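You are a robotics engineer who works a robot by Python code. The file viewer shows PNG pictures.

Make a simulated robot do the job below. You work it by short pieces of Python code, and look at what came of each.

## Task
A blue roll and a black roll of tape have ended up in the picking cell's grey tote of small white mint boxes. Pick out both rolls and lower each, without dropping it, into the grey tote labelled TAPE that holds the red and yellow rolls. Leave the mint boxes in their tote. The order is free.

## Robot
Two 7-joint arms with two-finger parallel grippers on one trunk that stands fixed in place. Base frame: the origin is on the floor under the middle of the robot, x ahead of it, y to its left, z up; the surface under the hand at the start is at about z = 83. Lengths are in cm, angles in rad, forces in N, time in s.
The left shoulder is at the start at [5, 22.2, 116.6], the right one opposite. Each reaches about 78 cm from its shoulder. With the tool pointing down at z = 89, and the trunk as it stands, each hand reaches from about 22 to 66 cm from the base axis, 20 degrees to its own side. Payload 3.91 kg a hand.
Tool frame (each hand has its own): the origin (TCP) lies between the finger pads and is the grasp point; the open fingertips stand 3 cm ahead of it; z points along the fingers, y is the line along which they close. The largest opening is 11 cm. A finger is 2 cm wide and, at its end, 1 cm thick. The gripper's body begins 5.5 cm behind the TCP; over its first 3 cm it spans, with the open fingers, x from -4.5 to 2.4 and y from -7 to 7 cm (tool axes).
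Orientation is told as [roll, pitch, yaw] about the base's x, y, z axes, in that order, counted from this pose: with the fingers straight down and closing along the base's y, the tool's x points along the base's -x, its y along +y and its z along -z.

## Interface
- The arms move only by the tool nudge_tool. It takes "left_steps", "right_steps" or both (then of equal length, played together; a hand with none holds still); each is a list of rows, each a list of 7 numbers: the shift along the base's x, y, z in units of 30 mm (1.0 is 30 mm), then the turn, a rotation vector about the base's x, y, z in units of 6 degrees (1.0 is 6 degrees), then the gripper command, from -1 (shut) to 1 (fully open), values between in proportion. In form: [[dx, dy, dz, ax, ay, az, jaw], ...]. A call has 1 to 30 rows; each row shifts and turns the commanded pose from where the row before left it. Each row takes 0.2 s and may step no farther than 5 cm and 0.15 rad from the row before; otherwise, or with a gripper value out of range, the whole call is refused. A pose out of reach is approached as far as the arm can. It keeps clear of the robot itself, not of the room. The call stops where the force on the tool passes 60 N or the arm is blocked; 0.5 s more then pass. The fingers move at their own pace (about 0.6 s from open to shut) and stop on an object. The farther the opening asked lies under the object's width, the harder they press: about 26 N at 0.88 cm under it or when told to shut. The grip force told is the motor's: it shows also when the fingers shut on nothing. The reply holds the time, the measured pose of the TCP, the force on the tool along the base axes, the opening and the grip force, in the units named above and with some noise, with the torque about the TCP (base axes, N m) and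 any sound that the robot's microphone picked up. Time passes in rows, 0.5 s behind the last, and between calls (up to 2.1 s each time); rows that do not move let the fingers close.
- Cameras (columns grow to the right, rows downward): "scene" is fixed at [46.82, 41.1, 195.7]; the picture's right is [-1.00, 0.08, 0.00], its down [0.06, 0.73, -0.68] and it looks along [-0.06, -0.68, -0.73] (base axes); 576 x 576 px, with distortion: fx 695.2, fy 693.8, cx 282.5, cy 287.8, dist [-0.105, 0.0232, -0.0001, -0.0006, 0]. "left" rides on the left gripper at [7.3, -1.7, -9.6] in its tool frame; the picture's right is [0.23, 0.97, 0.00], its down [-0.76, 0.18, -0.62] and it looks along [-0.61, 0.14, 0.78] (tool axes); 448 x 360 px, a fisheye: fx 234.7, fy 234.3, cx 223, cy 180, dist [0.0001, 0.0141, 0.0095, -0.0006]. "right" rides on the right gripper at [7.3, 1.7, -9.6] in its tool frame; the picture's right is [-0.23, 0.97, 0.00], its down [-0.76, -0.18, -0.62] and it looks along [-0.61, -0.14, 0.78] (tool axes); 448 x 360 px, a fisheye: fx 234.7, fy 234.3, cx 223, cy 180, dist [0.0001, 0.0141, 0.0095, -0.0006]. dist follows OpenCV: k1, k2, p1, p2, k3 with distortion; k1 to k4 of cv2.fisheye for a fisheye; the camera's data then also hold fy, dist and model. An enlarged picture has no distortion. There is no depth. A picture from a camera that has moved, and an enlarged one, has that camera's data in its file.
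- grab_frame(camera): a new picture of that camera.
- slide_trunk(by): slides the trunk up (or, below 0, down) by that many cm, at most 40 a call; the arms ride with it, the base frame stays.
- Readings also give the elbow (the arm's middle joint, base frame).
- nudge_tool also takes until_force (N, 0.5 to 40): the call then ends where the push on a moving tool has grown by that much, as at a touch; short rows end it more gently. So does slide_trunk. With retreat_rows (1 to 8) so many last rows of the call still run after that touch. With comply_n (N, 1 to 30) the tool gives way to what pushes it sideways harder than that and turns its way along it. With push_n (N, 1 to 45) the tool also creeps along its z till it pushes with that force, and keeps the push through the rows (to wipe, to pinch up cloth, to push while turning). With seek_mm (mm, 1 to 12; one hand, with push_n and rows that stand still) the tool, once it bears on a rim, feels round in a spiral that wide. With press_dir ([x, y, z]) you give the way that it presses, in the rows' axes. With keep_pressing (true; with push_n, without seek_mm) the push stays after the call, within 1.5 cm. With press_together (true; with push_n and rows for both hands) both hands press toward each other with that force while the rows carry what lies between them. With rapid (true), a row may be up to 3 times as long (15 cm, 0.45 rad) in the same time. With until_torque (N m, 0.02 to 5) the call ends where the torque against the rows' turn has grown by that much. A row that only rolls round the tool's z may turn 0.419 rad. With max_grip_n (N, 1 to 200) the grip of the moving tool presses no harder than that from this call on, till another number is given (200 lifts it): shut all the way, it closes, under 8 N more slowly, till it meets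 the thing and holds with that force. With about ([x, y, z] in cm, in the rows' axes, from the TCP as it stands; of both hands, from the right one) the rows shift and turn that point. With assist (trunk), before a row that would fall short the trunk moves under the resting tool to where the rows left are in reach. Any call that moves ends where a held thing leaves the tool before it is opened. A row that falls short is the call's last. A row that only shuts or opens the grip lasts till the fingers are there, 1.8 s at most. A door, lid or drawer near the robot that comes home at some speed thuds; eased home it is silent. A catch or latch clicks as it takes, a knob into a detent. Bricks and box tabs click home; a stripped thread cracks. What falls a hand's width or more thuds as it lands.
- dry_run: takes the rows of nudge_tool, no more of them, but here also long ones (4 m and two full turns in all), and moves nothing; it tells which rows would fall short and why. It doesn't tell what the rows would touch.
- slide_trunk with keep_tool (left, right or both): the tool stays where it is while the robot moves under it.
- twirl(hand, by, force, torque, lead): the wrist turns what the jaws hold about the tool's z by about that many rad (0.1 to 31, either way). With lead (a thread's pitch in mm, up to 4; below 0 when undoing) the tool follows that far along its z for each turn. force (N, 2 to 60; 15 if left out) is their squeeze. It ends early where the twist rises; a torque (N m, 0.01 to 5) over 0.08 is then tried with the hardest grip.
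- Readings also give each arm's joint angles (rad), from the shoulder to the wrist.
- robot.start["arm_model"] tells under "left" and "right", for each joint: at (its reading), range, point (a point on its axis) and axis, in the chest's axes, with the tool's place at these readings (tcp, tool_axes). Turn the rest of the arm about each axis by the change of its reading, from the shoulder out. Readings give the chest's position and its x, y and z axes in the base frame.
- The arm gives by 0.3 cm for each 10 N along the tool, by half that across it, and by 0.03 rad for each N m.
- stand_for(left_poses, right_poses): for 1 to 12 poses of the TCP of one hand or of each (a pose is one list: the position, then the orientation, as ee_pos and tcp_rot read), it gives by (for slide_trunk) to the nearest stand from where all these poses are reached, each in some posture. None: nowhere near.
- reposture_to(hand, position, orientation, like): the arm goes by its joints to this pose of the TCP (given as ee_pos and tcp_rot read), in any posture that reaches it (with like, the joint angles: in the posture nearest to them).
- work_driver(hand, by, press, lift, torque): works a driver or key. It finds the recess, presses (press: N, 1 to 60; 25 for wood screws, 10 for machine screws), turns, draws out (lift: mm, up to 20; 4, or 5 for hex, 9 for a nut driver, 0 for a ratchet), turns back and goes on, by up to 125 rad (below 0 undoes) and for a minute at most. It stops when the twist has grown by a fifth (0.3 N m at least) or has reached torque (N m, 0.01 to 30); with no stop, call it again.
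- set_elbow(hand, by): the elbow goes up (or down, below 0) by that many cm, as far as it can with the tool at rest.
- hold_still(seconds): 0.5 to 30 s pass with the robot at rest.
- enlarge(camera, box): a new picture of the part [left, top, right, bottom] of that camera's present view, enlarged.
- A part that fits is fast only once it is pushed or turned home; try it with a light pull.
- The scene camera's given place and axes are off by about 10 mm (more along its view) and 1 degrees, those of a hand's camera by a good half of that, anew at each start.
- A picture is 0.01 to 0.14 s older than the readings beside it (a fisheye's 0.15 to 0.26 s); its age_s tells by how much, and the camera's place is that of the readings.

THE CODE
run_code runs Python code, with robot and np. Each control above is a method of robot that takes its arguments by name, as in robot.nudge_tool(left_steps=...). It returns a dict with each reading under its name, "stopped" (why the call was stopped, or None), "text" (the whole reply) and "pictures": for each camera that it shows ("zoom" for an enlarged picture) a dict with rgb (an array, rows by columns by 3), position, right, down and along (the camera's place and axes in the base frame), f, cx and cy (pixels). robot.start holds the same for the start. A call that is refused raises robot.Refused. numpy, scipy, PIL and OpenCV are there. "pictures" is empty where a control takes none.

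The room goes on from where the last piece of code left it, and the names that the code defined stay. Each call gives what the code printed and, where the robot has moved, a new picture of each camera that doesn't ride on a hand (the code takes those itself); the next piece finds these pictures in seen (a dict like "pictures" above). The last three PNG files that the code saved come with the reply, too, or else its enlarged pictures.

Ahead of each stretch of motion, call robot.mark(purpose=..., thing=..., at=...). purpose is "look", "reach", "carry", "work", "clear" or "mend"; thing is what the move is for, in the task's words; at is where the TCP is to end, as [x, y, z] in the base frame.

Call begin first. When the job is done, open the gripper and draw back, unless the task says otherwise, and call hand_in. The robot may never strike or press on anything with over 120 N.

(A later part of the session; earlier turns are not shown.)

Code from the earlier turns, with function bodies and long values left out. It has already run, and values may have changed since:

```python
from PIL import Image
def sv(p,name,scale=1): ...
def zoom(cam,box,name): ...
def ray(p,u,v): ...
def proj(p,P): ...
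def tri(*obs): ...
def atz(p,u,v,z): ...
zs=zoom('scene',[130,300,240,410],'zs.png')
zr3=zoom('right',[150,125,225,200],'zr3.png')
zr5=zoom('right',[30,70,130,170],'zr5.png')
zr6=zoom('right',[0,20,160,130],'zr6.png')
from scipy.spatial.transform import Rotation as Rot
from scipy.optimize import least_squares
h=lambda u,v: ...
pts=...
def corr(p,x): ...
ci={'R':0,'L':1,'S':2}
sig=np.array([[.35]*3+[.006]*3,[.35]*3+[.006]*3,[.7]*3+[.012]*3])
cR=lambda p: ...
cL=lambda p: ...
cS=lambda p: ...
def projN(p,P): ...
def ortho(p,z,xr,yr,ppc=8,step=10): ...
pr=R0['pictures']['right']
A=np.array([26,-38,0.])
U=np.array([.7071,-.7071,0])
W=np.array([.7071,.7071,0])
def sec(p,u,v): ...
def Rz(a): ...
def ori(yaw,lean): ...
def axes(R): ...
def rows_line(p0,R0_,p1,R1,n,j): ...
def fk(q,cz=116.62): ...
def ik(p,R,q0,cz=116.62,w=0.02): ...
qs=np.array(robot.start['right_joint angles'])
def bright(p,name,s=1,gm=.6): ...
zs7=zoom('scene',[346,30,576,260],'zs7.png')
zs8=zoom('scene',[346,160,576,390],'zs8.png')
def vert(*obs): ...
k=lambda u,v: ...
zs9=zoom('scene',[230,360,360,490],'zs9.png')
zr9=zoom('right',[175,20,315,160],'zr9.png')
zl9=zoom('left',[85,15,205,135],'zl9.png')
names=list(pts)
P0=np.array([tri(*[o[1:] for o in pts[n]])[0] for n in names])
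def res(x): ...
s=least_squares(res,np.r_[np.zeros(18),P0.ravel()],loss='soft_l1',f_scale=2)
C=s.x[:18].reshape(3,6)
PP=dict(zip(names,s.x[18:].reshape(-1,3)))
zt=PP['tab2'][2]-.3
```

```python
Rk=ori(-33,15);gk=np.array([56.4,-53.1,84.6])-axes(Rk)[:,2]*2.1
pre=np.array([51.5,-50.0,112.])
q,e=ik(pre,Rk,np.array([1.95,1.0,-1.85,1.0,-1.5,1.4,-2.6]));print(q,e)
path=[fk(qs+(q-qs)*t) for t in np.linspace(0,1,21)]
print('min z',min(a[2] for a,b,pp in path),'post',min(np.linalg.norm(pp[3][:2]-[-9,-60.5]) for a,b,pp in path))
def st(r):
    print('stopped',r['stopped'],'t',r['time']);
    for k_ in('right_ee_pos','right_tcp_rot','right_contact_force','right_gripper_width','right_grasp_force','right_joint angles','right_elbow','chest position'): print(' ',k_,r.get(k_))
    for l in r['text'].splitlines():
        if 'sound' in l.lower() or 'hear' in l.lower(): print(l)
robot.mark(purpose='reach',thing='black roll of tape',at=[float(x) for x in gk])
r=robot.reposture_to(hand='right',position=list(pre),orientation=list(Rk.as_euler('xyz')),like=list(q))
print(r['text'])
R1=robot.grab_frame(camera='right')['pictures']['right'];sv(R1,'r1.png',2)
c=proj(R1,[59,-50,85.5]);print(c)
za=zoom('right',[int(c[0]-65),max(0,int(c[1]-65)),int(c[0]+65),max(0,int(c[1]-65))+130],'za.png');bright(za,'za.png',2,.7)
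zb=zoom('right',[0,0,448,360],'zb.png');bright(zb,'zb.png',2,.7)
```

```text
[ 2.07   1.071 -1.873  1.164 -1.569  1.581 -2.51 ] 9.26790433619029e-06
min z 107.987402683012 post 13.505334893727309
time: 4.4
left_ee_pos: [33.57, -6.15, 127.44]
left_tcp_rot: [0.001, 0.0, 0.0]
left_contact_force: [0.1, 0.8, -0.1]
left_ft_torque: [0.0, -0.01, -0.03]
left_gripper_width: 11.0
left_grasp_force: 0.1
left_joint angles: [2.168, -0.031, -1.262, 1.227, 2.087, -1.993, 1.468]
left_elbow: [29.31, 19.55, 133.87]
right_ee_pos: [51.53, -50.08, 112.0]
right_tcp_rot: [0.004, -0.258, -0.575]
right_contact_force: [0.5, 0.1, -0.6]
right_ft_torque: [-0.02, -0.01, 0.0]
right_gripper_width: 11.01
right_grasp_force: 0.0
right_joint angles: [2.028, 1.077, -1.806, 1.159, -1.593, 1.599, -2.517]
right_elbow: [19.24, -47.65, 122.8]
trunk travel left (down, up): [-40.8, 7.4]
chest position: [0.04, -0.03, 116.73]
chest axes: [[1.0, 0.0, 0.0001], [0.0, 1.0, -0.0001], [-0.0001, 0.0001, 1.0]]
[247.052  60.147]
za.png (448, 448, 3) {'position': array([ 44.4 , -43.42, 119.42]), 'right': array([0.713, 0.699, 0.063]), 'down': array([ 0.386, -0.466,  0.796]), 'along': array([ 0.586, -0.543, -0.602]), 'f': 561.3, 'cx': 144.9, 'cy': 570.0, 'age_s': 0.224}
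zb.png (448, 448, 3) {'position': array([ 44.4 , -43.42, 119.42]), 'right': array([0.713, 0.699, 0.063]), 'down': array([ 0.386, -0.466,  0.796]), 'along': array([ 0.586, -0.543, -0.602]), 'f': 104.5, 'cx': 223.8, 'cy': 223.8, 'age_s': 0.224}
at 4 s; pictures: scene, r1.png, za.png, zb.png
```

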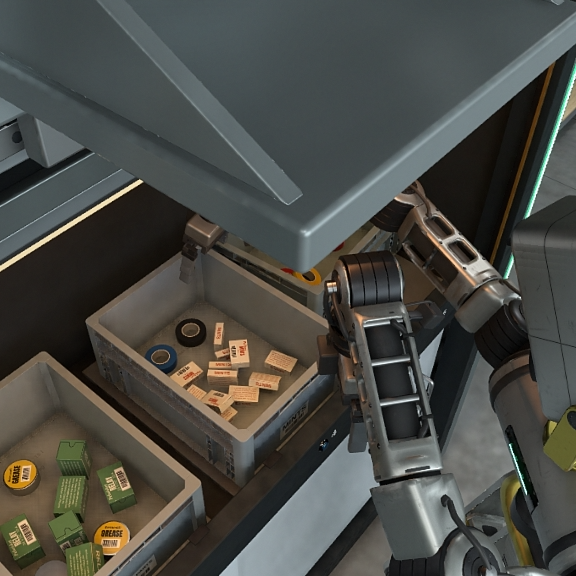

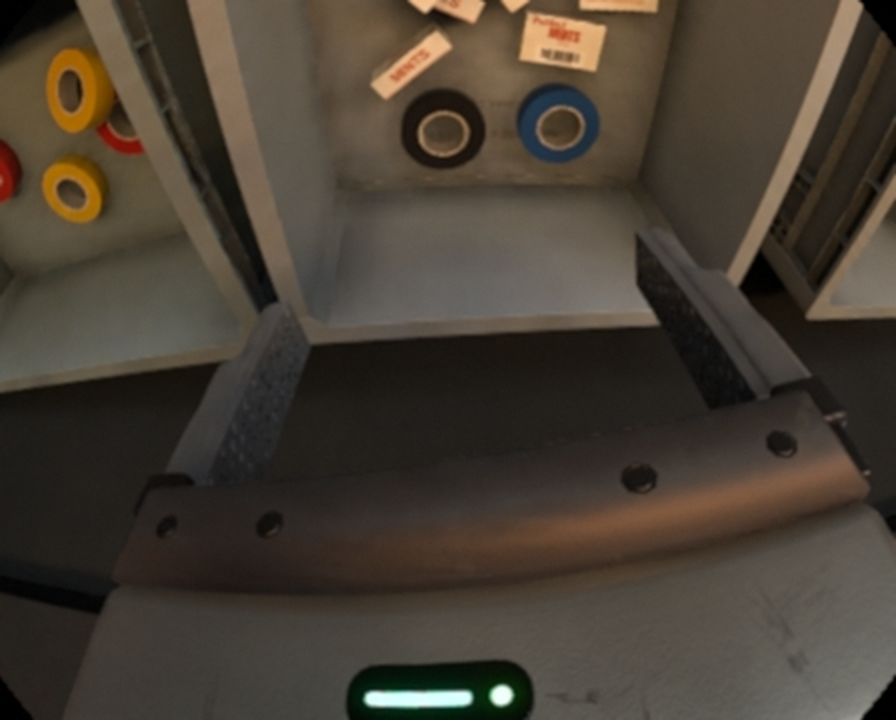

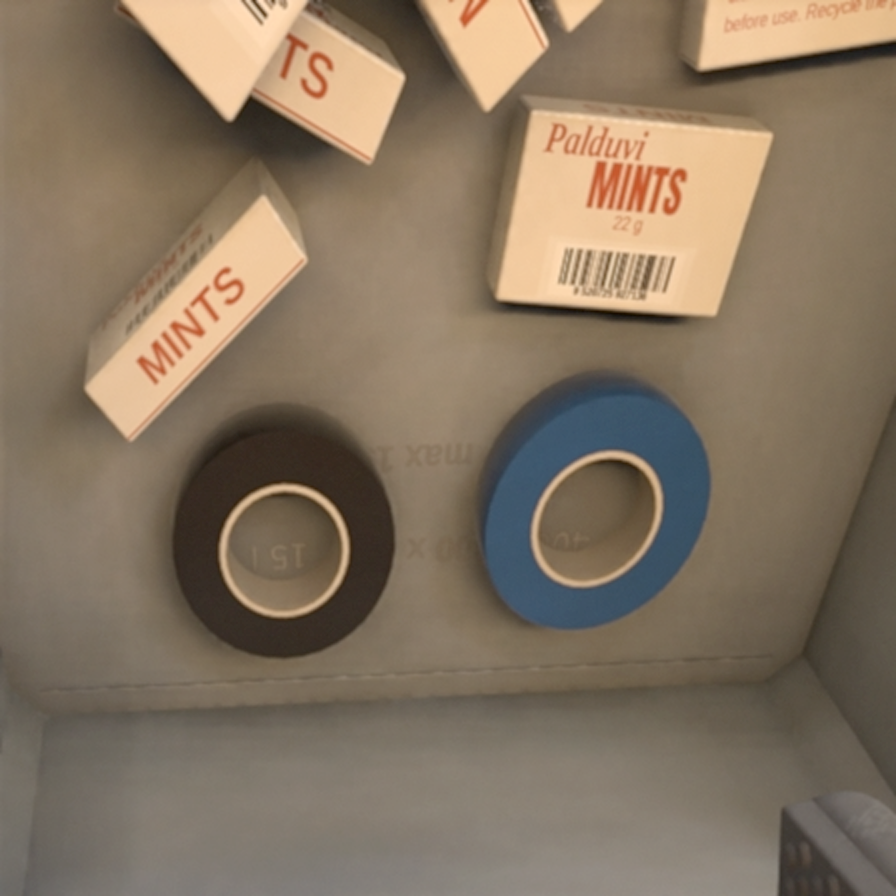

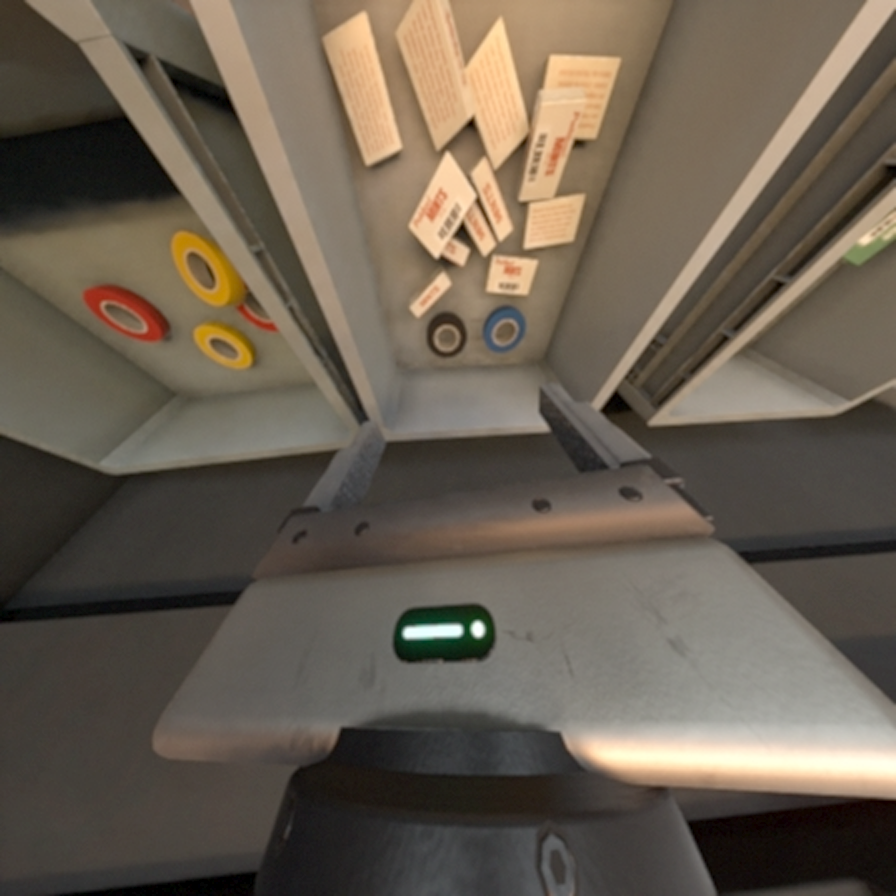

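```python
def corr(p,x):
    q=dict(p);B=np.stack([p['right'],p['down'],p['along']],1);B2=B@Rot.from_rotvec(x[3:6]).as_matrix()
    q['position']=np.array(p['position'])+B@x[:3]
    q['right'],q['down'],q['along']=B2.T
    return q
for n,uv in dict(black=(284.5,550),blue=(597,519),f1=(531,110),f2=(495,298),f3=(717,316),f4=(773,133),s1=(85,387),s2=(130,441),s3=(307,260),s4=(266,195),t2=(230,122)).items():
    pts[n].append(('R',za,*h(*uv)))
pts['f1']=[o for o in pts['f1'] if o[1] is not zr3]
pts['yel2'].append(('R',R1,*h(70,193)));pts['yel1'].append(('R',R1,*h(70,91)))
pts['red2']=[('R',zr5,*h(252,341)),('R',zb,*h(123,317))]
pts['yel2']=[o for o in pts['yel2'] if o[0]!='L']
def BA():
    global C,PP,names
    names=list(pts)
    P0=np.array([tri(*[o[1:] for o in pts[n]])[0] for n in names])
    s=least_squares(res,np.r_[np.zeros(18),P0.ravel()],loss='soft_l1',f_scale=2)
    C=s.x[:18].reshape(3,6);PP=dict(zip(names,s.x[18:].reshape(-1,3)))
    print(C,s.cost)
    for n in names: print(n,PP[n],[round(float(np.linalg.norm(proj(corr(p,C[ci[c]]),PP[n])-[u,v])),1) for c,p,u,v in pts[n]])
BA()
print('raw',tri((zr3,*h(246,563)),(za,*h(284.5,550))))
zt=PP['black'][2]
for uv in [(174,545),(394,538),(285,657),(283,430)]: print(np.linalg.norm(atz(cR(za),*h(*uv),zt)-PP['black']))
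for uv in [(484,540),(710,490),(570,629),(620,394)]: print(np.linalg.norm(atz(cR(za),*h(*uv),zt)-PP['blue']))
print('floor text',tri((cR(za),*h(256,560)),(cR(zr3),*h(215,532)),(cS(zs),321,166)))
zc=zoom('scene',[160,195,260,295],'zc.png');bright(zc,'zc.png',1.5,.6)
zd=zoom('right',[0,0,150,200],'zd.png');bright(zd,'zd.png',2,.6)
Image.fromarray((255*(ortho(cR(zb),85,(5,80),(-100,-25),ppc=11)/255.)**.6).astype('uint8')).save('o4.png')
```

```text
[[-0.55   0.032 -0.259 -0.004 -0.009  0.002]
 [-0.379 -0.104  0.014 -0.002  0.001 -0.002]
 [ 0.552  0.121 -1.195  0.016  0.01   0.002]] 83.45758167551222
black [ 56.168 -53.833  86.299] [0.6, 0.2, 1.0, 0.7]
blue [ 62.26  -47.116  86.282] [0.8, 0.4, 0.9, 0.9]
f1 [ 53.573 -43.054  86.294] [2.4, 1.2, 0.7]
f2 [ 55.927 -45.814  85.858] [1.1, 0.9, 0.5, 0.6]
f3 [ 60.369 -42.143  86.003] [1.1, 0.6, 0.4, 0.7]
f4 [ 58.102 -39.412  86.023] [0.3, 0.4, 0.5]
s1 [ 49.197 -53.755  87.979] [0.2, 0.5, 0.5, 0.4]
s2 [ 50.718 -54.007  87.931] [0.8, 1.4, 1.1, 0.5]
s3 [ 51.421 -48.226  87.904] [1.3, 0.3, 1.1, 0.4]
s4 [ 49.888 -48.021  87.912] [0.1, 0.8, 0.9, 0.8]
t1 [ 44.631 -47.485  89.673] [0.7, 1.1, 2.3]
t2 [ 48.286 -47.466  89.548] [0.6, 0.4, 1.0, 0.4]
t3 [ 48.035 -41.636  89.214] [2.7, 1.8, 17.6]
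t4 [ 44.486 -41.848  89.344] [0.3, 1.4, 8.6]
yel1 [ 29.993 -67.065  87.221] [1.5, 1.0, 1.9]
yel2 [ 32.108 -77.45   86.385] [0.4, 1.4]
tab1 [ 41.323 -20.166  92.436] [1.6, 1.5, 0.1]
tab2 [ 40.125 -19.023  92.402] [0.4, 0.5, 0.2]
tab3 [ 42.458 -16.753  92.354] [0.7, 1.1, 0.3]
lab1 [ 39.904 -25.758  90.297] [0.2, 0.3, 0.1]
lab2 [ 34.184 -31.315  90.347] [0.9, 0.6, 0.1]
lab3 [ 34.223 -31.299  86.41 ] [1.5, 0.6, 1.0]
rib1 [ 40.299 -23.636  99.343] [1.5, 0.8, 0.6]
rib2 [ 37.924 -25.988  99.308] [1.0, 0.4, 0.8]
rib3 [ 34.368 -29.444  99.45 ] [1.2, 0.6, 0.9]
ribL [ 44.902 -18.947  99.481] [0.9, 1.4, 0.7]
rib4 [ 31.974 -31.696  99.494] [0.7, 0.5]
red2 [ 22.522 -80.211  86.665] [0.3, 1.0]
raw (array([ 57.75, -53.83,  83.67]), [0.18, 0.18])
3.1951513904668833
3.193524236597358
3.2526166261847007
3.196788951851506
3.249875525218334
3.2013103417828765
3.239421956558659
3.249857620841716
floor text (array([ 56.39, -55.22,  84.17]), [0.1, 0.0, 0.1])
zc.png (576, 576, 3) {'position': array([ 46.82,  41.1 , 195.7 ]), 'right': array([-0.997,  0.083,  0.   ]), 'down': array([ 0.06 ,  0.726, -0.685]), 'along': array([-0.057, -0.683, -0.729]), 'f': 3976.7, 'cx': 704.3, 'cy': 534.5, 'age_s': 0.11}
zd.png (448, 448, 3) {'position': array([ 44.4 , -43.42, 119.42]), 'right': array([0.713, 0.699, 0.063]), 'down': array([ 0.386, -0.466,  0.796]), 'along': array([ 0.586, -0.543, -0.602]), 'f': 197.7, 'cx': 423.7, 'cy': 423.7, 'age_s': 0.224}
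at 4 s; pictures: zc.png, zd.png, o4.png
```

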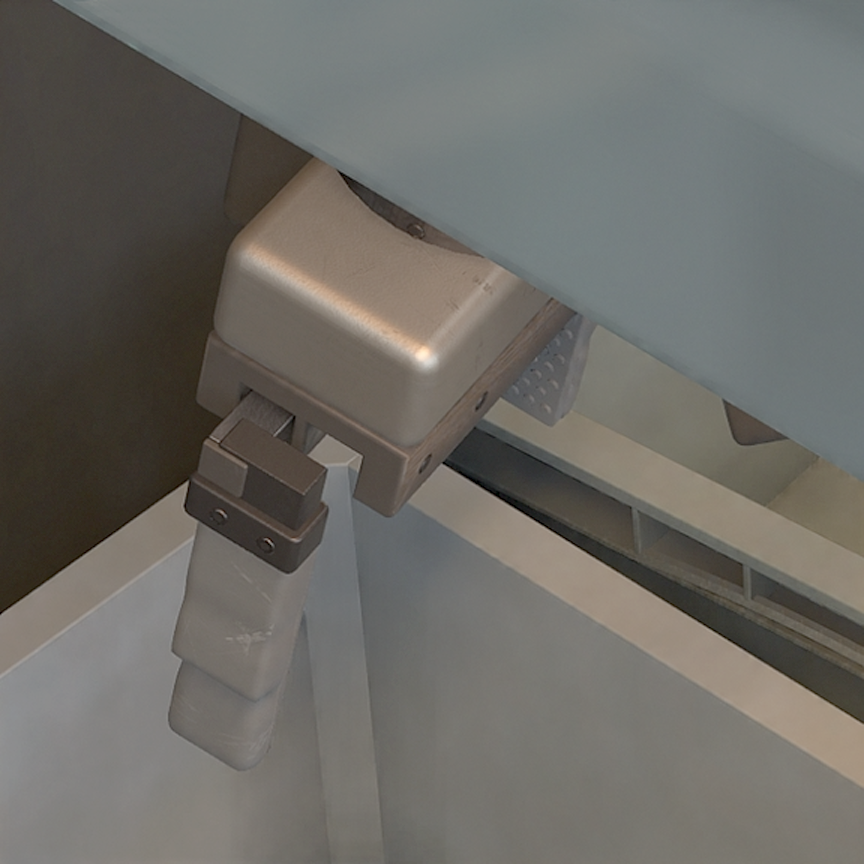

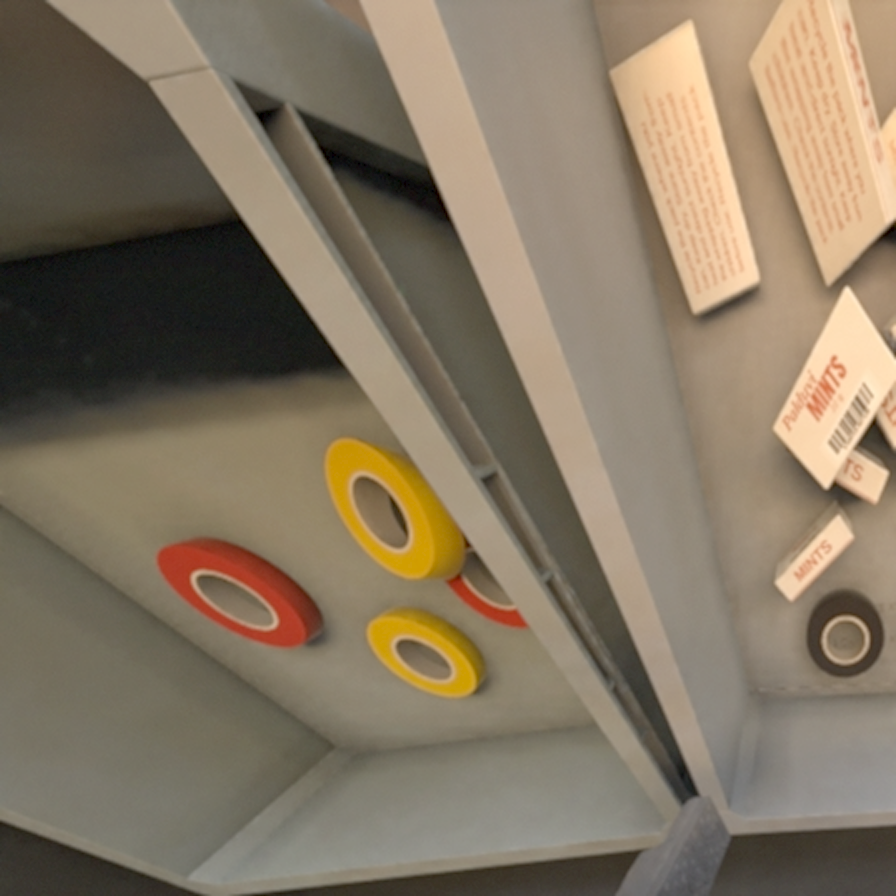

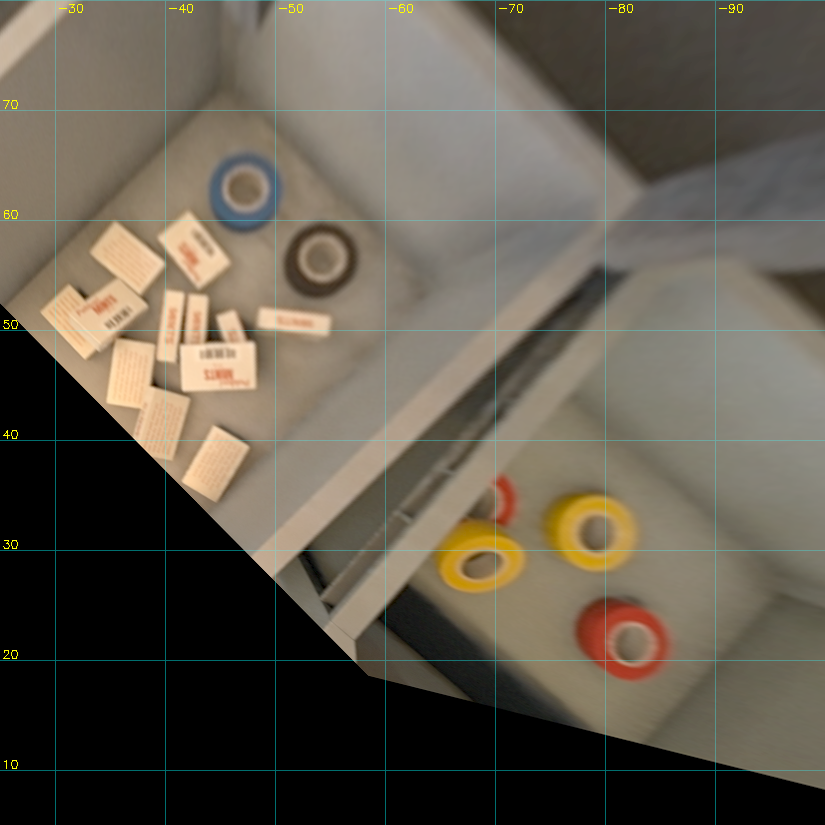

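```python
ze=zoom('right',[115,135,175,195],'ze.png');bright(ze,'ze.png',2,.6)
zf=zoom('right',[300,100,360,160],'zf.png');bright(zf,'zf.png',2,.6)
T1p=np.array(r['right_ee_pos']);T1R=Rot.from_euler('xyz',r['right_tcp_rot'])
for nm,p,sg in(('ze',ze,-1),('zf',zf,1)):
    for x in(1,-1):
        P=T1p+axes(T1R)@[x,sg*5.5,3];print(nm,x,proj(p,P)*2,proj(cR(p),P)*2)
```

```text
ze.png (448, 448, 3) {'position': array([ 44.4 , -43.42, 119.42]), 'right': array([0.713, 0.699, 0.063]), 'down': array([ 0.386, -0.466,  0.796]), 'along': array([ 0.586, -0.543, -0.602]), 'f': 1525.0, 'cx': 764.8, 'cy': 331.0, 'age_s': 0.224}
zf.png (448, 448, 3) {'position': array([ 44.4 , -43.42, 119.42]), 'right': array([0.713, 0.699, 0.063]), 'down': array([ 0.386, -0.466,  0.796]), 'along': array([ 0.586, -0.543, -0.602]), 'f': 1287.6, 'cx': -439.8, 'cy': 540.4, 'age_s': 0.224}
ze 1 [367.105 310.037] [527.961 300.015]
ze -1 [542.101 627.357] [690.44  611.217]
zf 1 [110.769 366.771] [223.884 358.41 ]
zf -1 [108.432 698.396] [214.445 685.396]
at 4 s; pictures: ze.png, zf.png
```

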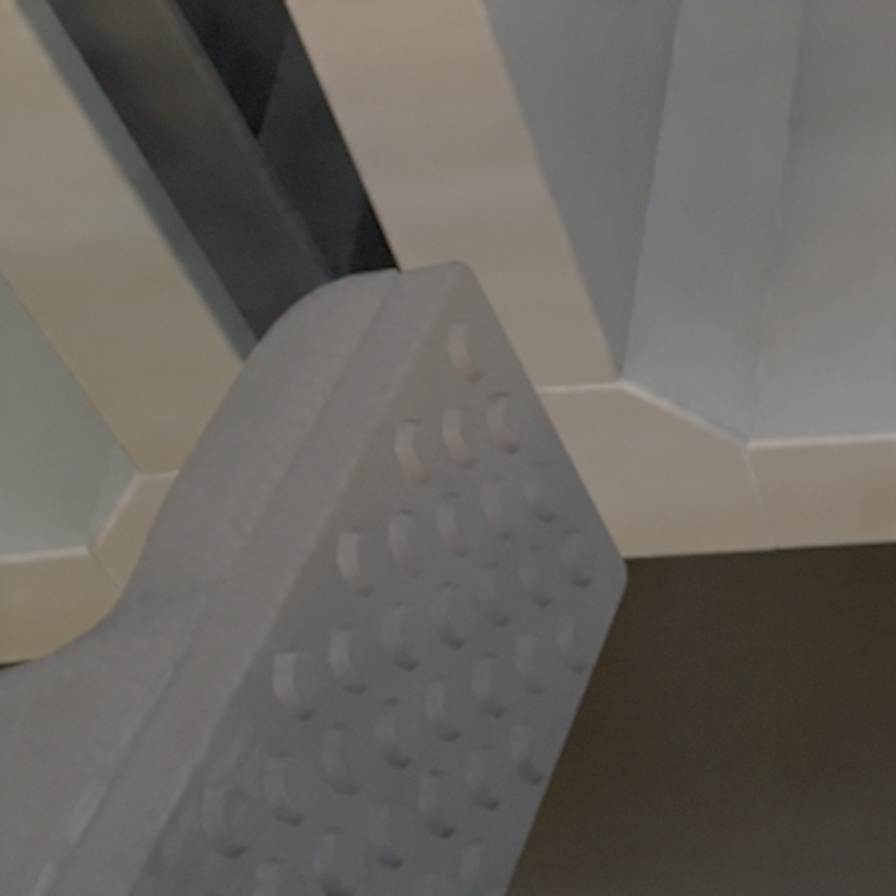

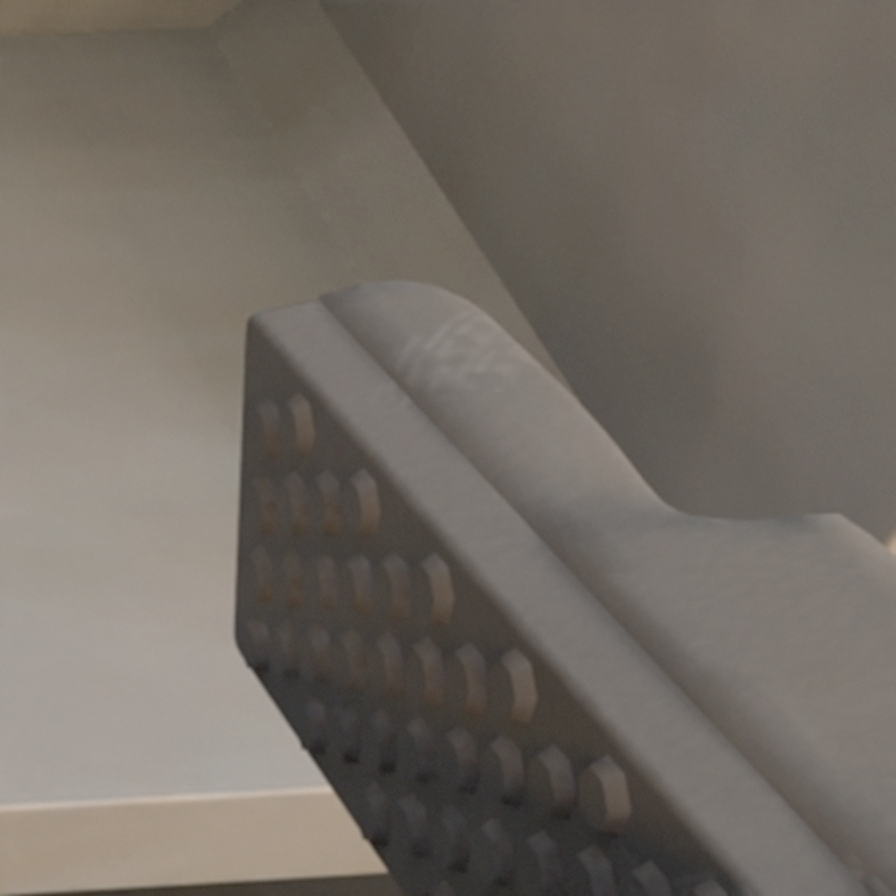

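```python
pts['t3']=pts['t3'][:2];pts['t4']=pts['t4'][:2]
fixed=[('R',ze,T1p+axes(T1R)@[1,-5.5,3],*h(466,258)),('R',ze,T1p+axes(T1R)@[-1,-5.5,3],*h(629,575)),('R',zf,T1p+axes(T1R)@[1,5.5,3],*h(248,312)),('R',zf,T1p+axes(T1R)@[-1,5.5,3],*h(235,643))]
res0=res
def res(x):
    c=x[:18].reshape(3,6);r_=list(res0(x))
    for cam,p,P,u,v in fixed: r_+=list((proj(corr(p,c[ci[cam]]),P)-[u,v])/7)
    return np.array(r_)
BA()
print('floor text',tri((cR(za),*h(256,560)),(cR(zr3),*h(215,532)),(cS(zs),321,166)))
zt=PP['black'][2]
print([np.linalg.norm(atz(cR(za),*h(*uv),zt)-PP['black']) for uv in [(174,545),(394,538),(285,657),(283,430)]])
from scipy.interpolate import PchipInterpolator
def jaw(wd): return float(np.clip(wd/11*2-1,-1,1))
def rows_from(P,Rl,Wd):
    out=[]
    for i in range(1,len(P)):
        out.append([float(v) for v in list((np.array(P[i])-P[i-1])/3)+list(np.degrees((Rl[i]*Rl[i-1].inv()).as_rotvec())/6)+[jaw(Wd[i])]])
    return out
def line(p0,R0_,p1,R1_,n,w,ease=True):
    t=np.linspace(0,1,n+1);s_=(0.5*t+0.5*(t*t*(3-2*t))) if ease else t
    rv=(R1_*R0_.inv()).as_rotvec()
    return rows_from([np.array(p0)+(np.array(p1)-p0)*a for a in s_],[Rot.from_rotvec(rv*a)*R0_ for a in s_],[w]*(n+1))
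gk=PP['black']-[0,0,1.35]-axes(Rk)[:,2]*3
print(gk,robot.dry_run(right_steps=line(pre,Rk,gk,Rk,10,8.4))['text'])
```

```text
[[-0.323  0.158  0.201 -0.005 -0.016  0.001]
 [-0.521  0.032  0.425 -0.002 -0.002 -0.001]
 [ 0.266  0.208 -1.138  0.017  0.01   0.006]] 36.67042250453855
black [ 56.567 -54.199  86.011] [0.4, 0.2, 0.8, 0.8]
blue [ 62.693 -47.484  85.986] [0.9, 0.5, 0.9, 0.9]
f1 [ 53.993 -43.371  85.996] [2.2, 1.1, 0.6]
f2 [ 56.347 -46.154  85.555] [1.0, 1.0, 0.4, 0.6]
f3 [ 60.811 -42.492  85.694] [1.2, 0.7, 0.4, 0.8]
f4 [ 58.549 -39.745  85.706] [0.1, 0.5, 0.3]
s1 [ 49.573 -54.081  87.707] [0.2, 0.4, 0.0, 0.6]
s2 [ 51.096 -54.342  87.66 ] [1.1, 1.5, 1.5, 0.3]
s3 [ 51.817 -48.544  87.625] [1.4, 0.5, 1.4, 0.4]
s4 [ 50.282 -48.333  87.63 ] [0.2, 0.6, 1.0, 0.8]
t1 [ 45.    -47.752  89.434] [0.8, 0.9, 2.2]
t2 [ 48.676 -47.762  89.277] [0.5, 0.6, 0.6, 0.5]
t3 [ 48.428 -41.925  89.136] [0.4, 0.6]
t4 [ 44.799 -42.051  89.277] [0.1, 0.1]
yel1 [ 30.284 -67.411  86.864] [1.0, 1.0, 2.8]
yel2 [ 32.378 -77.872  86.14 ] [0.5, 1.9]
tab1 [ 41.75  -20.379  92.116] [1.8, 1.4, 0.1]
tab2 [ 40.554 -19.229  92.08 ] [0.5, 0.4, 0.2]
tab3 [ 42.897 -16.966  92.024] [0.6, 1.0, 0.4]
lab1 [ 40.321 -25.979  89.981] [0.4, 0.3, 0.0]
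lab2 [ 34.574 -31.525  90.04 ] [1.2, 0.7, 0.2]
lab3 [ 34.621 -31.532  86.061] [1.2, 0.4, 0.9]
rib1 [ 40.697 -23.817  99.089] [1.5, 0.8, 0.5]
rib2 [ 38.312 -26.16   99.065] [0.9, 0.3, 0.6]
rib3 [ 34.742 -29.6    99.225] [0.9, 0.3, 0.7]
ribL [ 45.317 -19.138  99.225] [1.1, 1.4, 0.8]
rib4 [ 32.343 -31.849  99.285] [0.6, 0.5]
red2 [ 22.744 -80.359  86.71 ] [0.3, 1.0]
floor text (array([ 56.79, -55.61,  83.85]), [0.08, 0.02, 0.11])
[np.float64(3.2207512246496903), np.float64(3.1982084922310596), np.float64(3.270689822470929), np.float64(3.2147628642188932)]
[ 55.916 -53.776  87.559] every row is in reach
at 4 s; pictures: scene
```

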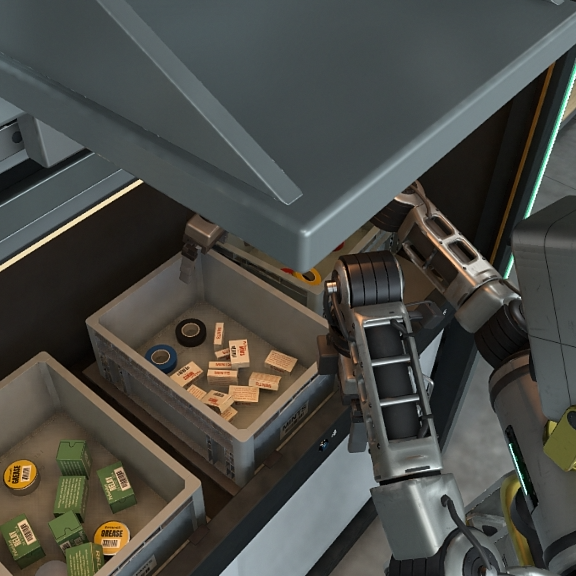

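```python
def grasp_pose(top,R,tip_below=1.4):
    z=axes(R)[:,2];mid=np.array(top)-[0,0,tip_below/2]
    tip=mid+z*(tip_below/2/-z[2]);return tip-3*z
def cur(r): return np.array(r['right_ee_pos']),Rot.from_euler('xyz',r['right_tcp_rot'])
gk=grasp_pose(PP['black'],Rk)
robot.mark(purpose='reach',thing='black roll of tape',at=[float(x) for x in gk])
cmd=gk-axes(Rk)[:,2]*3.5
r=robot.nudge_tool(right_steps=line(pre,Rk,cmd,Rk,9,8.4));st(r);print(cmd)
R2=robot.grab_frame(camera='right')['pictures']['right'];bright(R2,'r2.png',2,.7)
c=proj(cR(R2),PP['black']);print(c*2)
zg=zoom('right',[int(c[0]-90),int(c[1]-90),int(c[0]+90),int(c[1]+90)],'zg.png');bright(zg,'zg.png',2,.7);print(proj(cR(zg),PP['black'])*2)
zh=zoom('scene',[130,260,260,390],'zh.png')
```

```text
stopped None t 6.8
  right_ee_pos [55.37, -53.27, 90.96]
  right_tcp_rot [-0.005, -0.263, -0.573]
  right_contact_force [-0.4, -0.1, 0.4]
  right_gripper_width 8.41
  right_grasp_force 0.1
  right_joint angles [1.532, 0.969, -1.819, 0.878, -1.539, 1.112, -2.63]
  right_elbow [23.47, -45.72, 115.46]
  chest position [0.04, -0.03, 116.73]
[ 55.314 -53.385  90.89 ]
[459.822 261.966]
zg.png (448, 448, 3) {'position': array([ 48.25, -46.59,  98.37]), 'right': array([0.714, 0.698, 0.057]), 'down': array([ 0.385, -0.459,  0.801]), 'along': array([ 0.585, -0.549, -0.597]), 'f': 485.4, 'cx': 207.2, 'cy': 355.2, 'age_s': 0.213}
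[443.418 504.233]
zh.png (576, 576, 3) {'position': array([ 46.82,  41.1 , 195.7 ]), 'right': array([-0.997,  0.083,  0.   ]), 'down': array([ 0.06 ,  0.726, -0.685]), 'along': array([-0.057, -0.683, -0.729]), 'f': 3053.4, 'cx': 674.5, 'cy': 122.8, 'age_s': 0.066}
at 7 s; pictures: scene, r2.png, zg.png, zh.png
```

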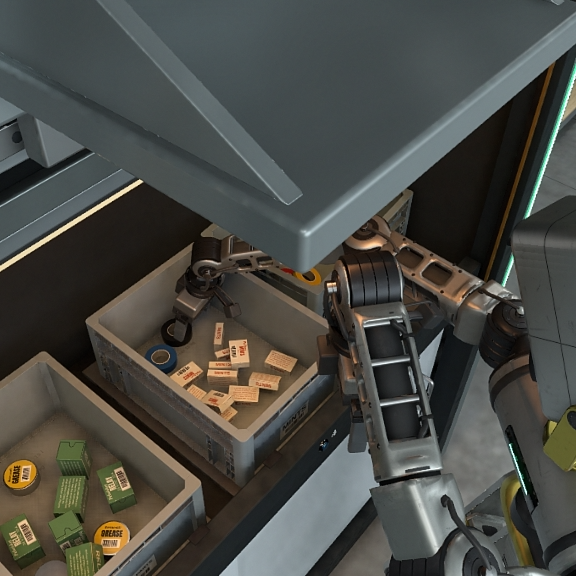

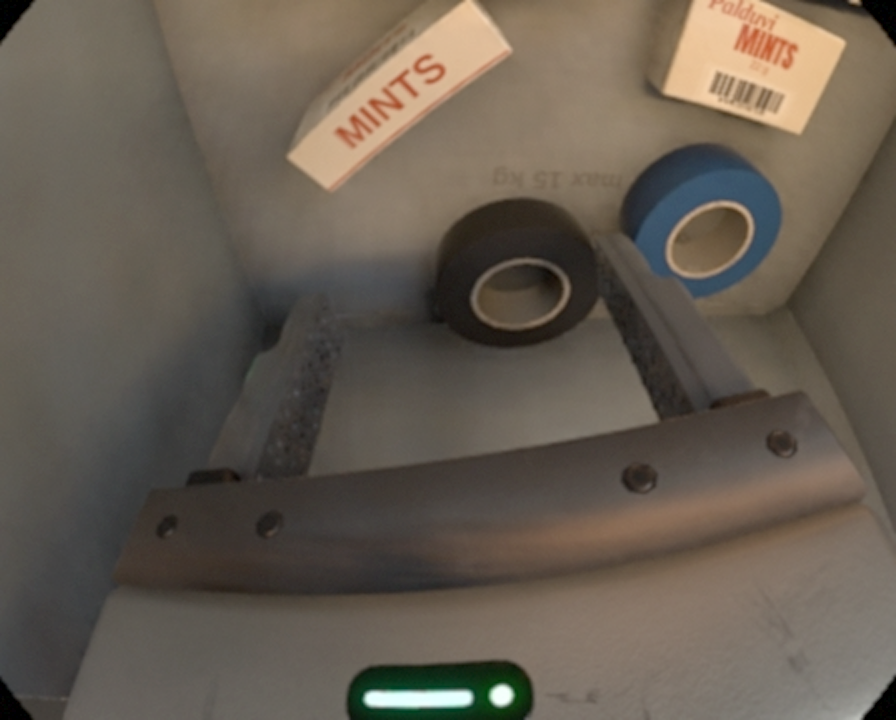

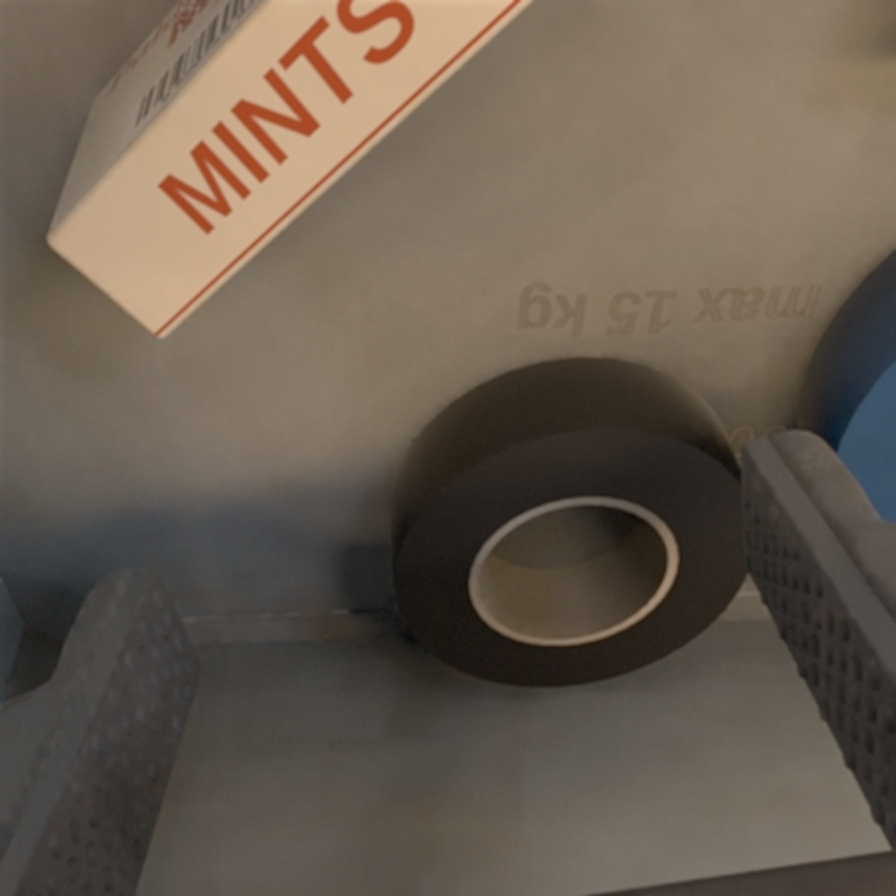

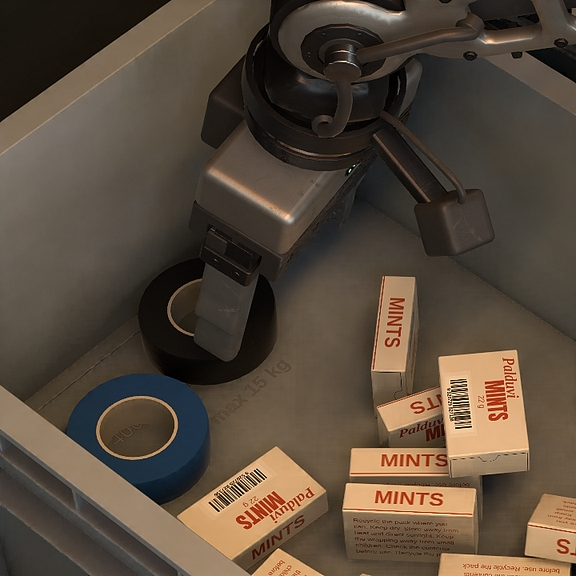

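```python
pts['s1'].append(('R',zg,*h(47,241)));pts['s2'].append(('R',zg,*h(161,338)))
c=proj(cR(R2),PP['blue']);print(c*2)
zi=zoom('right',[290,0,440,150],'zi.png');bright(zi,'zi.png',2,.7)
for n in('blue','f2','f3','f4'): print(n,proj(cR(zi),PP[n])*2+.5)
for n in('s1','s2'): print(n,proj(cR(zg),PP[n])*2+.5)
def circ(p,uvs,z):
    P=np.array([ (lambda o,d:o+d*(z-o[2])/d[2])(*ray(p,*uv))[:2] for uv in uvs])
    s=least_squares(lambda x:np.linalg.norm(P-x[:2],axis=1)-x[2],np.r_[P.mean(0),2]);return s.x,np.abs(s.fun).max().round(2)
print(circ(cR(zg),[h(*uv) for uv in [(472,582),(677,557),(590,499),(555,643),(500,527),(650,610)]],86.0))
print(circ(cR(zg),[h(*uv) for uv in [(394,580),(545,686),(600,426),(700,635),(440,660)]],86.0))
print('before',circ(cR(za),[h(*uv) for uv in [(222,552),(346,548),(286,487),(282,614)]],86.0))
Image.fromarray((255*(ortho(cR(R2),86,(45,75),(-68,-36),ppc=26,step=5)/255.)**.6).astype('uint8')).save('o5.png')
S=robot.grab_frame(camera='scene')['pictures']['scene']
d=np.abs(S['rgb'].astype(int)-robot.start['pictures']['scene']['rgb'].astype(int)).clip(0,80)*3
Image.fromarray(d.astype('uint8')).resize((864,864)).save('diff.png')
```

```text
[694.971 250.7  ]
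zi.png (448, 448, 3) {'position': array([ 48.25, -46.59,  98.37]), 'right': array([0.714, 0.698, 0.057]), 'down': array([ 0.385, -0.459,  0.801]), 'along': array([ 0.585, -0.549, -0.597]), 'f': 222.6, 'cx': -29.7, 'cy': 477.3, 'age_s': 0.213}
blue [207.11 838.12]
f2 [161.324 669.96 ]
f3 [362.898 685.021]
f4 [503.358 502.956]
s1 [ 28.952 291.131]
s2 [135.894 380.419]
(array([ 59.578, -53.86 ,   1.873]), np.float64(0.05))
(array([ 59.567, -53.835,   3.292]), np.float64(0.02))
before (array([ 56.592, -54.256,   1.818]), np.float64(0.0))
at 7 s; pictures: zi.png, o5.png, diff.png
```

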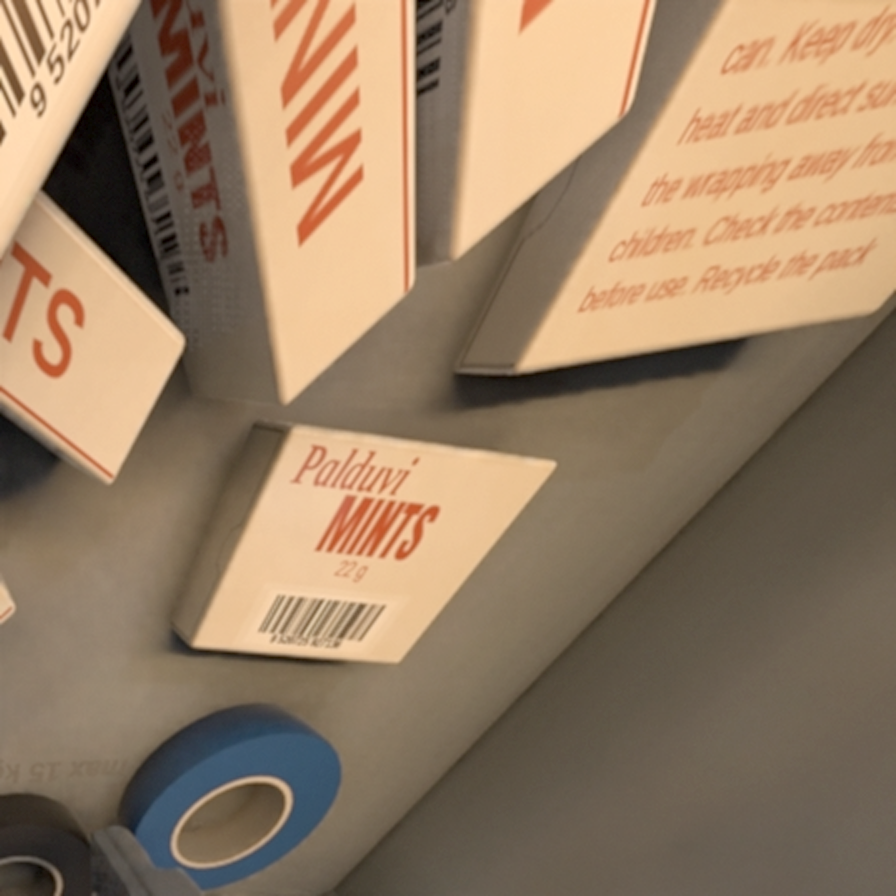

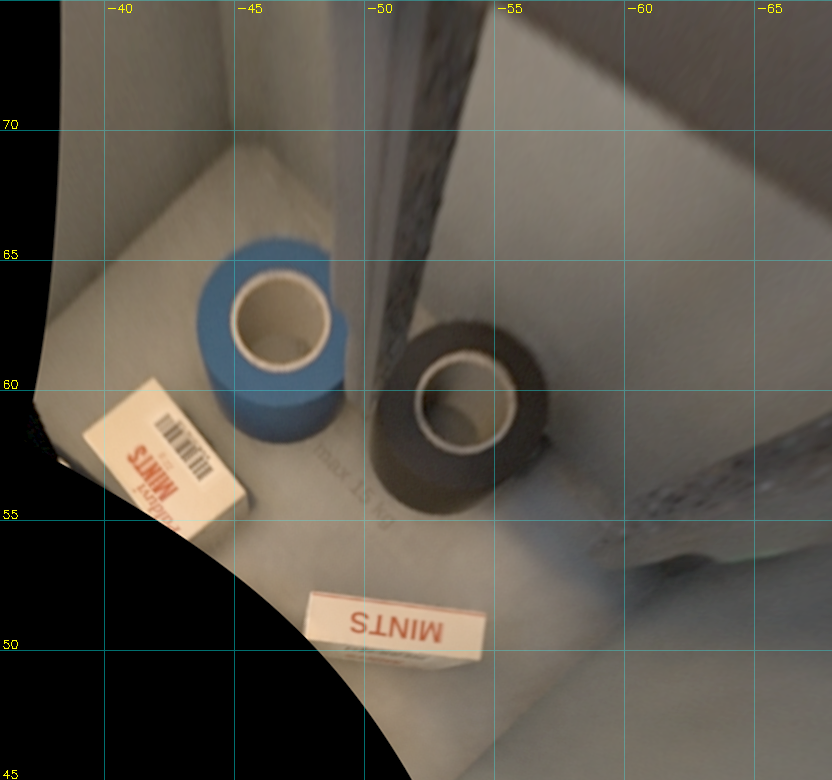

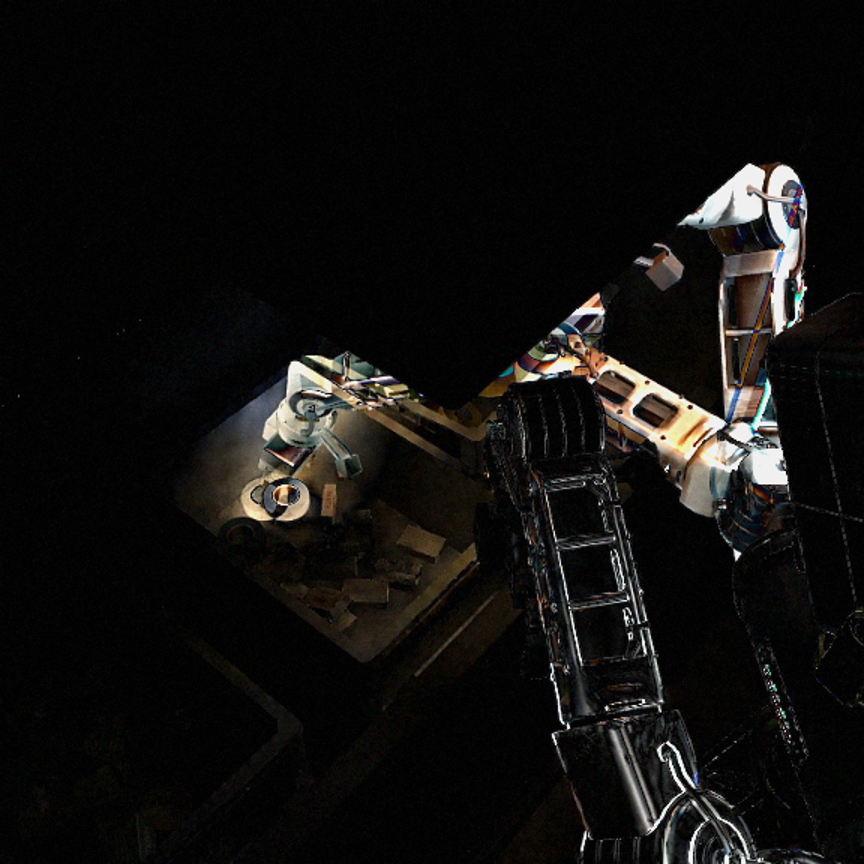

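```python
for n,uv in dict(blue=None,f1=(291,427),f2=(191,647),f3=(399,662),f4=(556,463)).items():
    if uv: pts[n].append(('R',zi,*h(*uv)))
pts['s3'].append(('R',R2,*h(512,49)))
views={}
def vkey(p): return tuple(np.round(np.array(p['position'])/3).astype(int))
def corrv(p,x):
    q=dict(p);Rm=Rot.from_rotvec(x[3:]).as_matrix();q['position']=p['position']+x[:3]
    for k_ in('right','down','along'): q[k_]=Rm@p[k_]
    return q
def BA2(verbose=True):
    global C,PP,V,vk
    names=list(pts);vk=sorted({vkey(o[1]) for n in names for o in pts[n] if o[0]=='R'});nv=len(vk)
    P0=np.array([tri(*[o[1:] for o in pts[n]])[0] for n in names])
    def cam(c,V,cn,p):
        q=corr(p,c[ci[cn]]);return corrv(q,V[vk.index(vkey(p))]) if cn=='R' else q
    def rs(x):
        c=x[:18].reshape(3,6);V=x[18:18+6*nv].reshape(nv,6);P=x[18+6*nv:].reshape(-1,3)
        r_=list((c/sig).ravel())+list((V/np.array([.12]*3+[.004]*3)).ravel())
        for n,Pn in zip(names,P):
            for cn,p,u,v in pts[n]: r_+=list((proj(cam(c,V,cn,p),Pn)-[u,v])/(1. if n not in('yel1','f1') else 3))
        D=dict(zip(names,P));r_+=[(D['rib4'][2]-D['ribL'][2])/.15,(D['black'][2]-D['yel2'][2])/.2,(D['blue'][2]-D['black'][2])/.1]
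        for cn,p,Pf,u,v in fixed: r_+=list((proj(corr(p,c[0]),Pf)-[u,v])/7)
        return np.array(r_)
    s=least_squares(rs,np.r_[np.zeros(18+6*nv),P0.ravel()],loss='soft_l1',f_scale=2)
    C=s.x[:18].reshape(3,6);V=s.x[18:18+6*nv].reshape(nv,6);PP=dict(zip(names,s.x[18+6*nv:].reshape(-1,3)))
    print(C,s.cost,vk,V,sep='\n')
    for n in names:
        if verbose: print(n,PP[n],[round(float(np.linalg.norm(proj(cam(C,V,c,p),PP[n])-[u,v])),1) for c,p,u,v in pts[n]])
BA2()
cV=lambda p:corrv(cR(p),V[vk.index(vkey(p))])
zt=PP['blue'][2]
print('floor',tri((cV(za),*h(256,560)),(cV(zr3),*h(215,532)),(cS(zs),321,166)))
ring=[h(*uv) for uv in [(472,582),(677,557),(590,499),(555,643),(500,527),(650,610)]]
print('black now',circ(cV(zg),ring,zt),circ(cR(zg),ring,zt),circ(cV(zg),[h(*uv) for uv in [(394,580),(545,686),(600,426),(700,635),(440,660)]],zt))
print('before',circ(cV(za),[h(*uv) for uv in [(222,552),(346,548),(286,487),(282,614)]],zt))
for uv in[(210,643),(390,637),(755,620)]: P=atz(cV(zg),*h(*uv),zt-1.95);print('wall',P,(P-A)@U)
for uv in[(50,717),(765,680)]: P=atz(cV(za),*h(*uv),zt-1.95);print('wall',P,(P-A)@U,(P-A)@W)
for uv in[(806,655),(880,450)]: P=atz(cV(za),*h(*uv),zt-1.95);print('left wall',P,(P-A)@U,(P-A)@W)
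```

```text
[[-0.511  0.237  0.251  0.    -0.004  0.002]
 [-0.522  0.056  0.322 -0.001  0.004 -0.002]
 [ 0.194  0.182 -0.657  0.015  0.01   0.   ]]
35.76457752928354
[(np.int64(7), np.int64(-9), np.int64(47)), (np.int64(15), np.int64(-14), np.int64(40)), (np.int64(16), np.int64(-16), np.int64(33))]
[[-0.01  -0.032  0.034 -0.002 -0.002 -0.   ]
 [-0.071  0.176 -0.044  0.007  0.001 -0.001]
 [ 0.046 -0.09   0.023 -0.001  0.    -0.   ]]
black [ 56.407 -53.498  86.258] [0.5, 0.2, 1.0, 1.0]
blue [ 62.462 -46.813  86.239] [0.9, 0.6, 1.0, 1.0]
f1 [ 53.827 -42.853  86.142] [2.4, 1.6, 0.9, 1.0]
f2 [ 56.171 -45.531  85.837] [1.3, 0.8, 0.5, 0.7, 1.1]
f3 [ 60.576 -41.864  85.981] [1.3, 0.5, 0.2, 0.7, 0.2]
f4 [ 58.328 -39.165  85.971] [0.3, 0.5, 0.3, 0.2]
s1 [ 49.475 -53.455  87.937] [0.3, 0.6, 0.1, 0.2, 0.4]
s2 [ 50.999 -53.684  87.88 ] [1.0, 1.8, 1.1, 0.4, 0.6]
s3 [ 51.68  -47.964  87.831] [1.7, 0.6, 1.2, 0.6, 1.1]
s4 [ 50.169 -47.769  87.84 ] [0.4, 0.6, 1.1, 0.8]
t1 [ 44.941 -47.25   89.615] [0.8, 0.9, 2.4]
t2 [ 48.58  -47.239  89.455] [0.3, 0.4, 0.5, 0.1]
t3 [ 48.326 -41.445  89.33 ] [0.5, 0.7]
t4 [ 44.725 -41.601  89.459] [0.1, 0.1]
yel1 [ 30.397 -66.696  87.175] [0.9, 0.6, 1.1]
yel2 [ 32.573 -77.027  86.301] [0.1, 0.4]
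tab1 [ 41.613 -20.08   92.347] [1.7, 1.5, 0.1]
tab2 [ 40.419 -18.943  92.313] [0.4, 0.4, 0.1]
tab3 [ 42.738 -16.675  92.276] [0.7, 1.0, 0.3]
lab1 [ 40.204 -25.651  90.205] [0.4, 0.3, 0.0]
lab2 [ 34.512 -31.209  90.231] [1.2, 0.6, 0.2]
lab3 [ 34.546 -31.182  86.313] [1.2, 0.5, 0.9]
rib1 [ 40.607 -23.558  99.212] [1.3, 0.8, 0.5]
rib2 [ 38.244 -25.911  99.169] [0.7, 0.2, 0.5]
rib3 [ 34.704 -29.37   99.3  ] [0.8, 0.3, 0.5]
ribL [ 45.186 -18.87   99.369] [0.9, 1.5, 0.8]
rib4 [ 32.323 -31.62   99.384] [0.4, 0.3]
red2 [ 23.059 -80.04   86.356] [0.1, 0.2]
floor (array([ 56.62, -54.85,  84.16]), [0.08, 0.02, 0.09])
black now (array([ 59.424, -53.816,   1.838]), np.float64(0.05)) (array([ 59.36 , -53.7  ,   1.834]), np.float64(0.05)) (array([ 59.416, -53.786,   3.226]), np.float64(0.03))
before (array([ 56.432, -53.537,   1.793]), np.float64(0.0))
wall [ 56.76 -61.45  84.29] 38.331891
wall [ 59.63 -58.74  84.29] 38.445026999999996
wall [ 65.43 -53.03  84.29] 38.508666000000005
wall [ 55.02 -63.41  84.29] 38.487452999999995 2.552631000000004
wall [ 72.45 -45.96  84.29] 38.473310999999995 27.216278999999997
left wall [ 72.66 -44.55  84.29] 37.624790999999995 28.361781
left wall [ 68.12 -40.08  84.29] 31.25382 28.312284000000002
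at 7 s; pictures: none, as the robot has not moved
```

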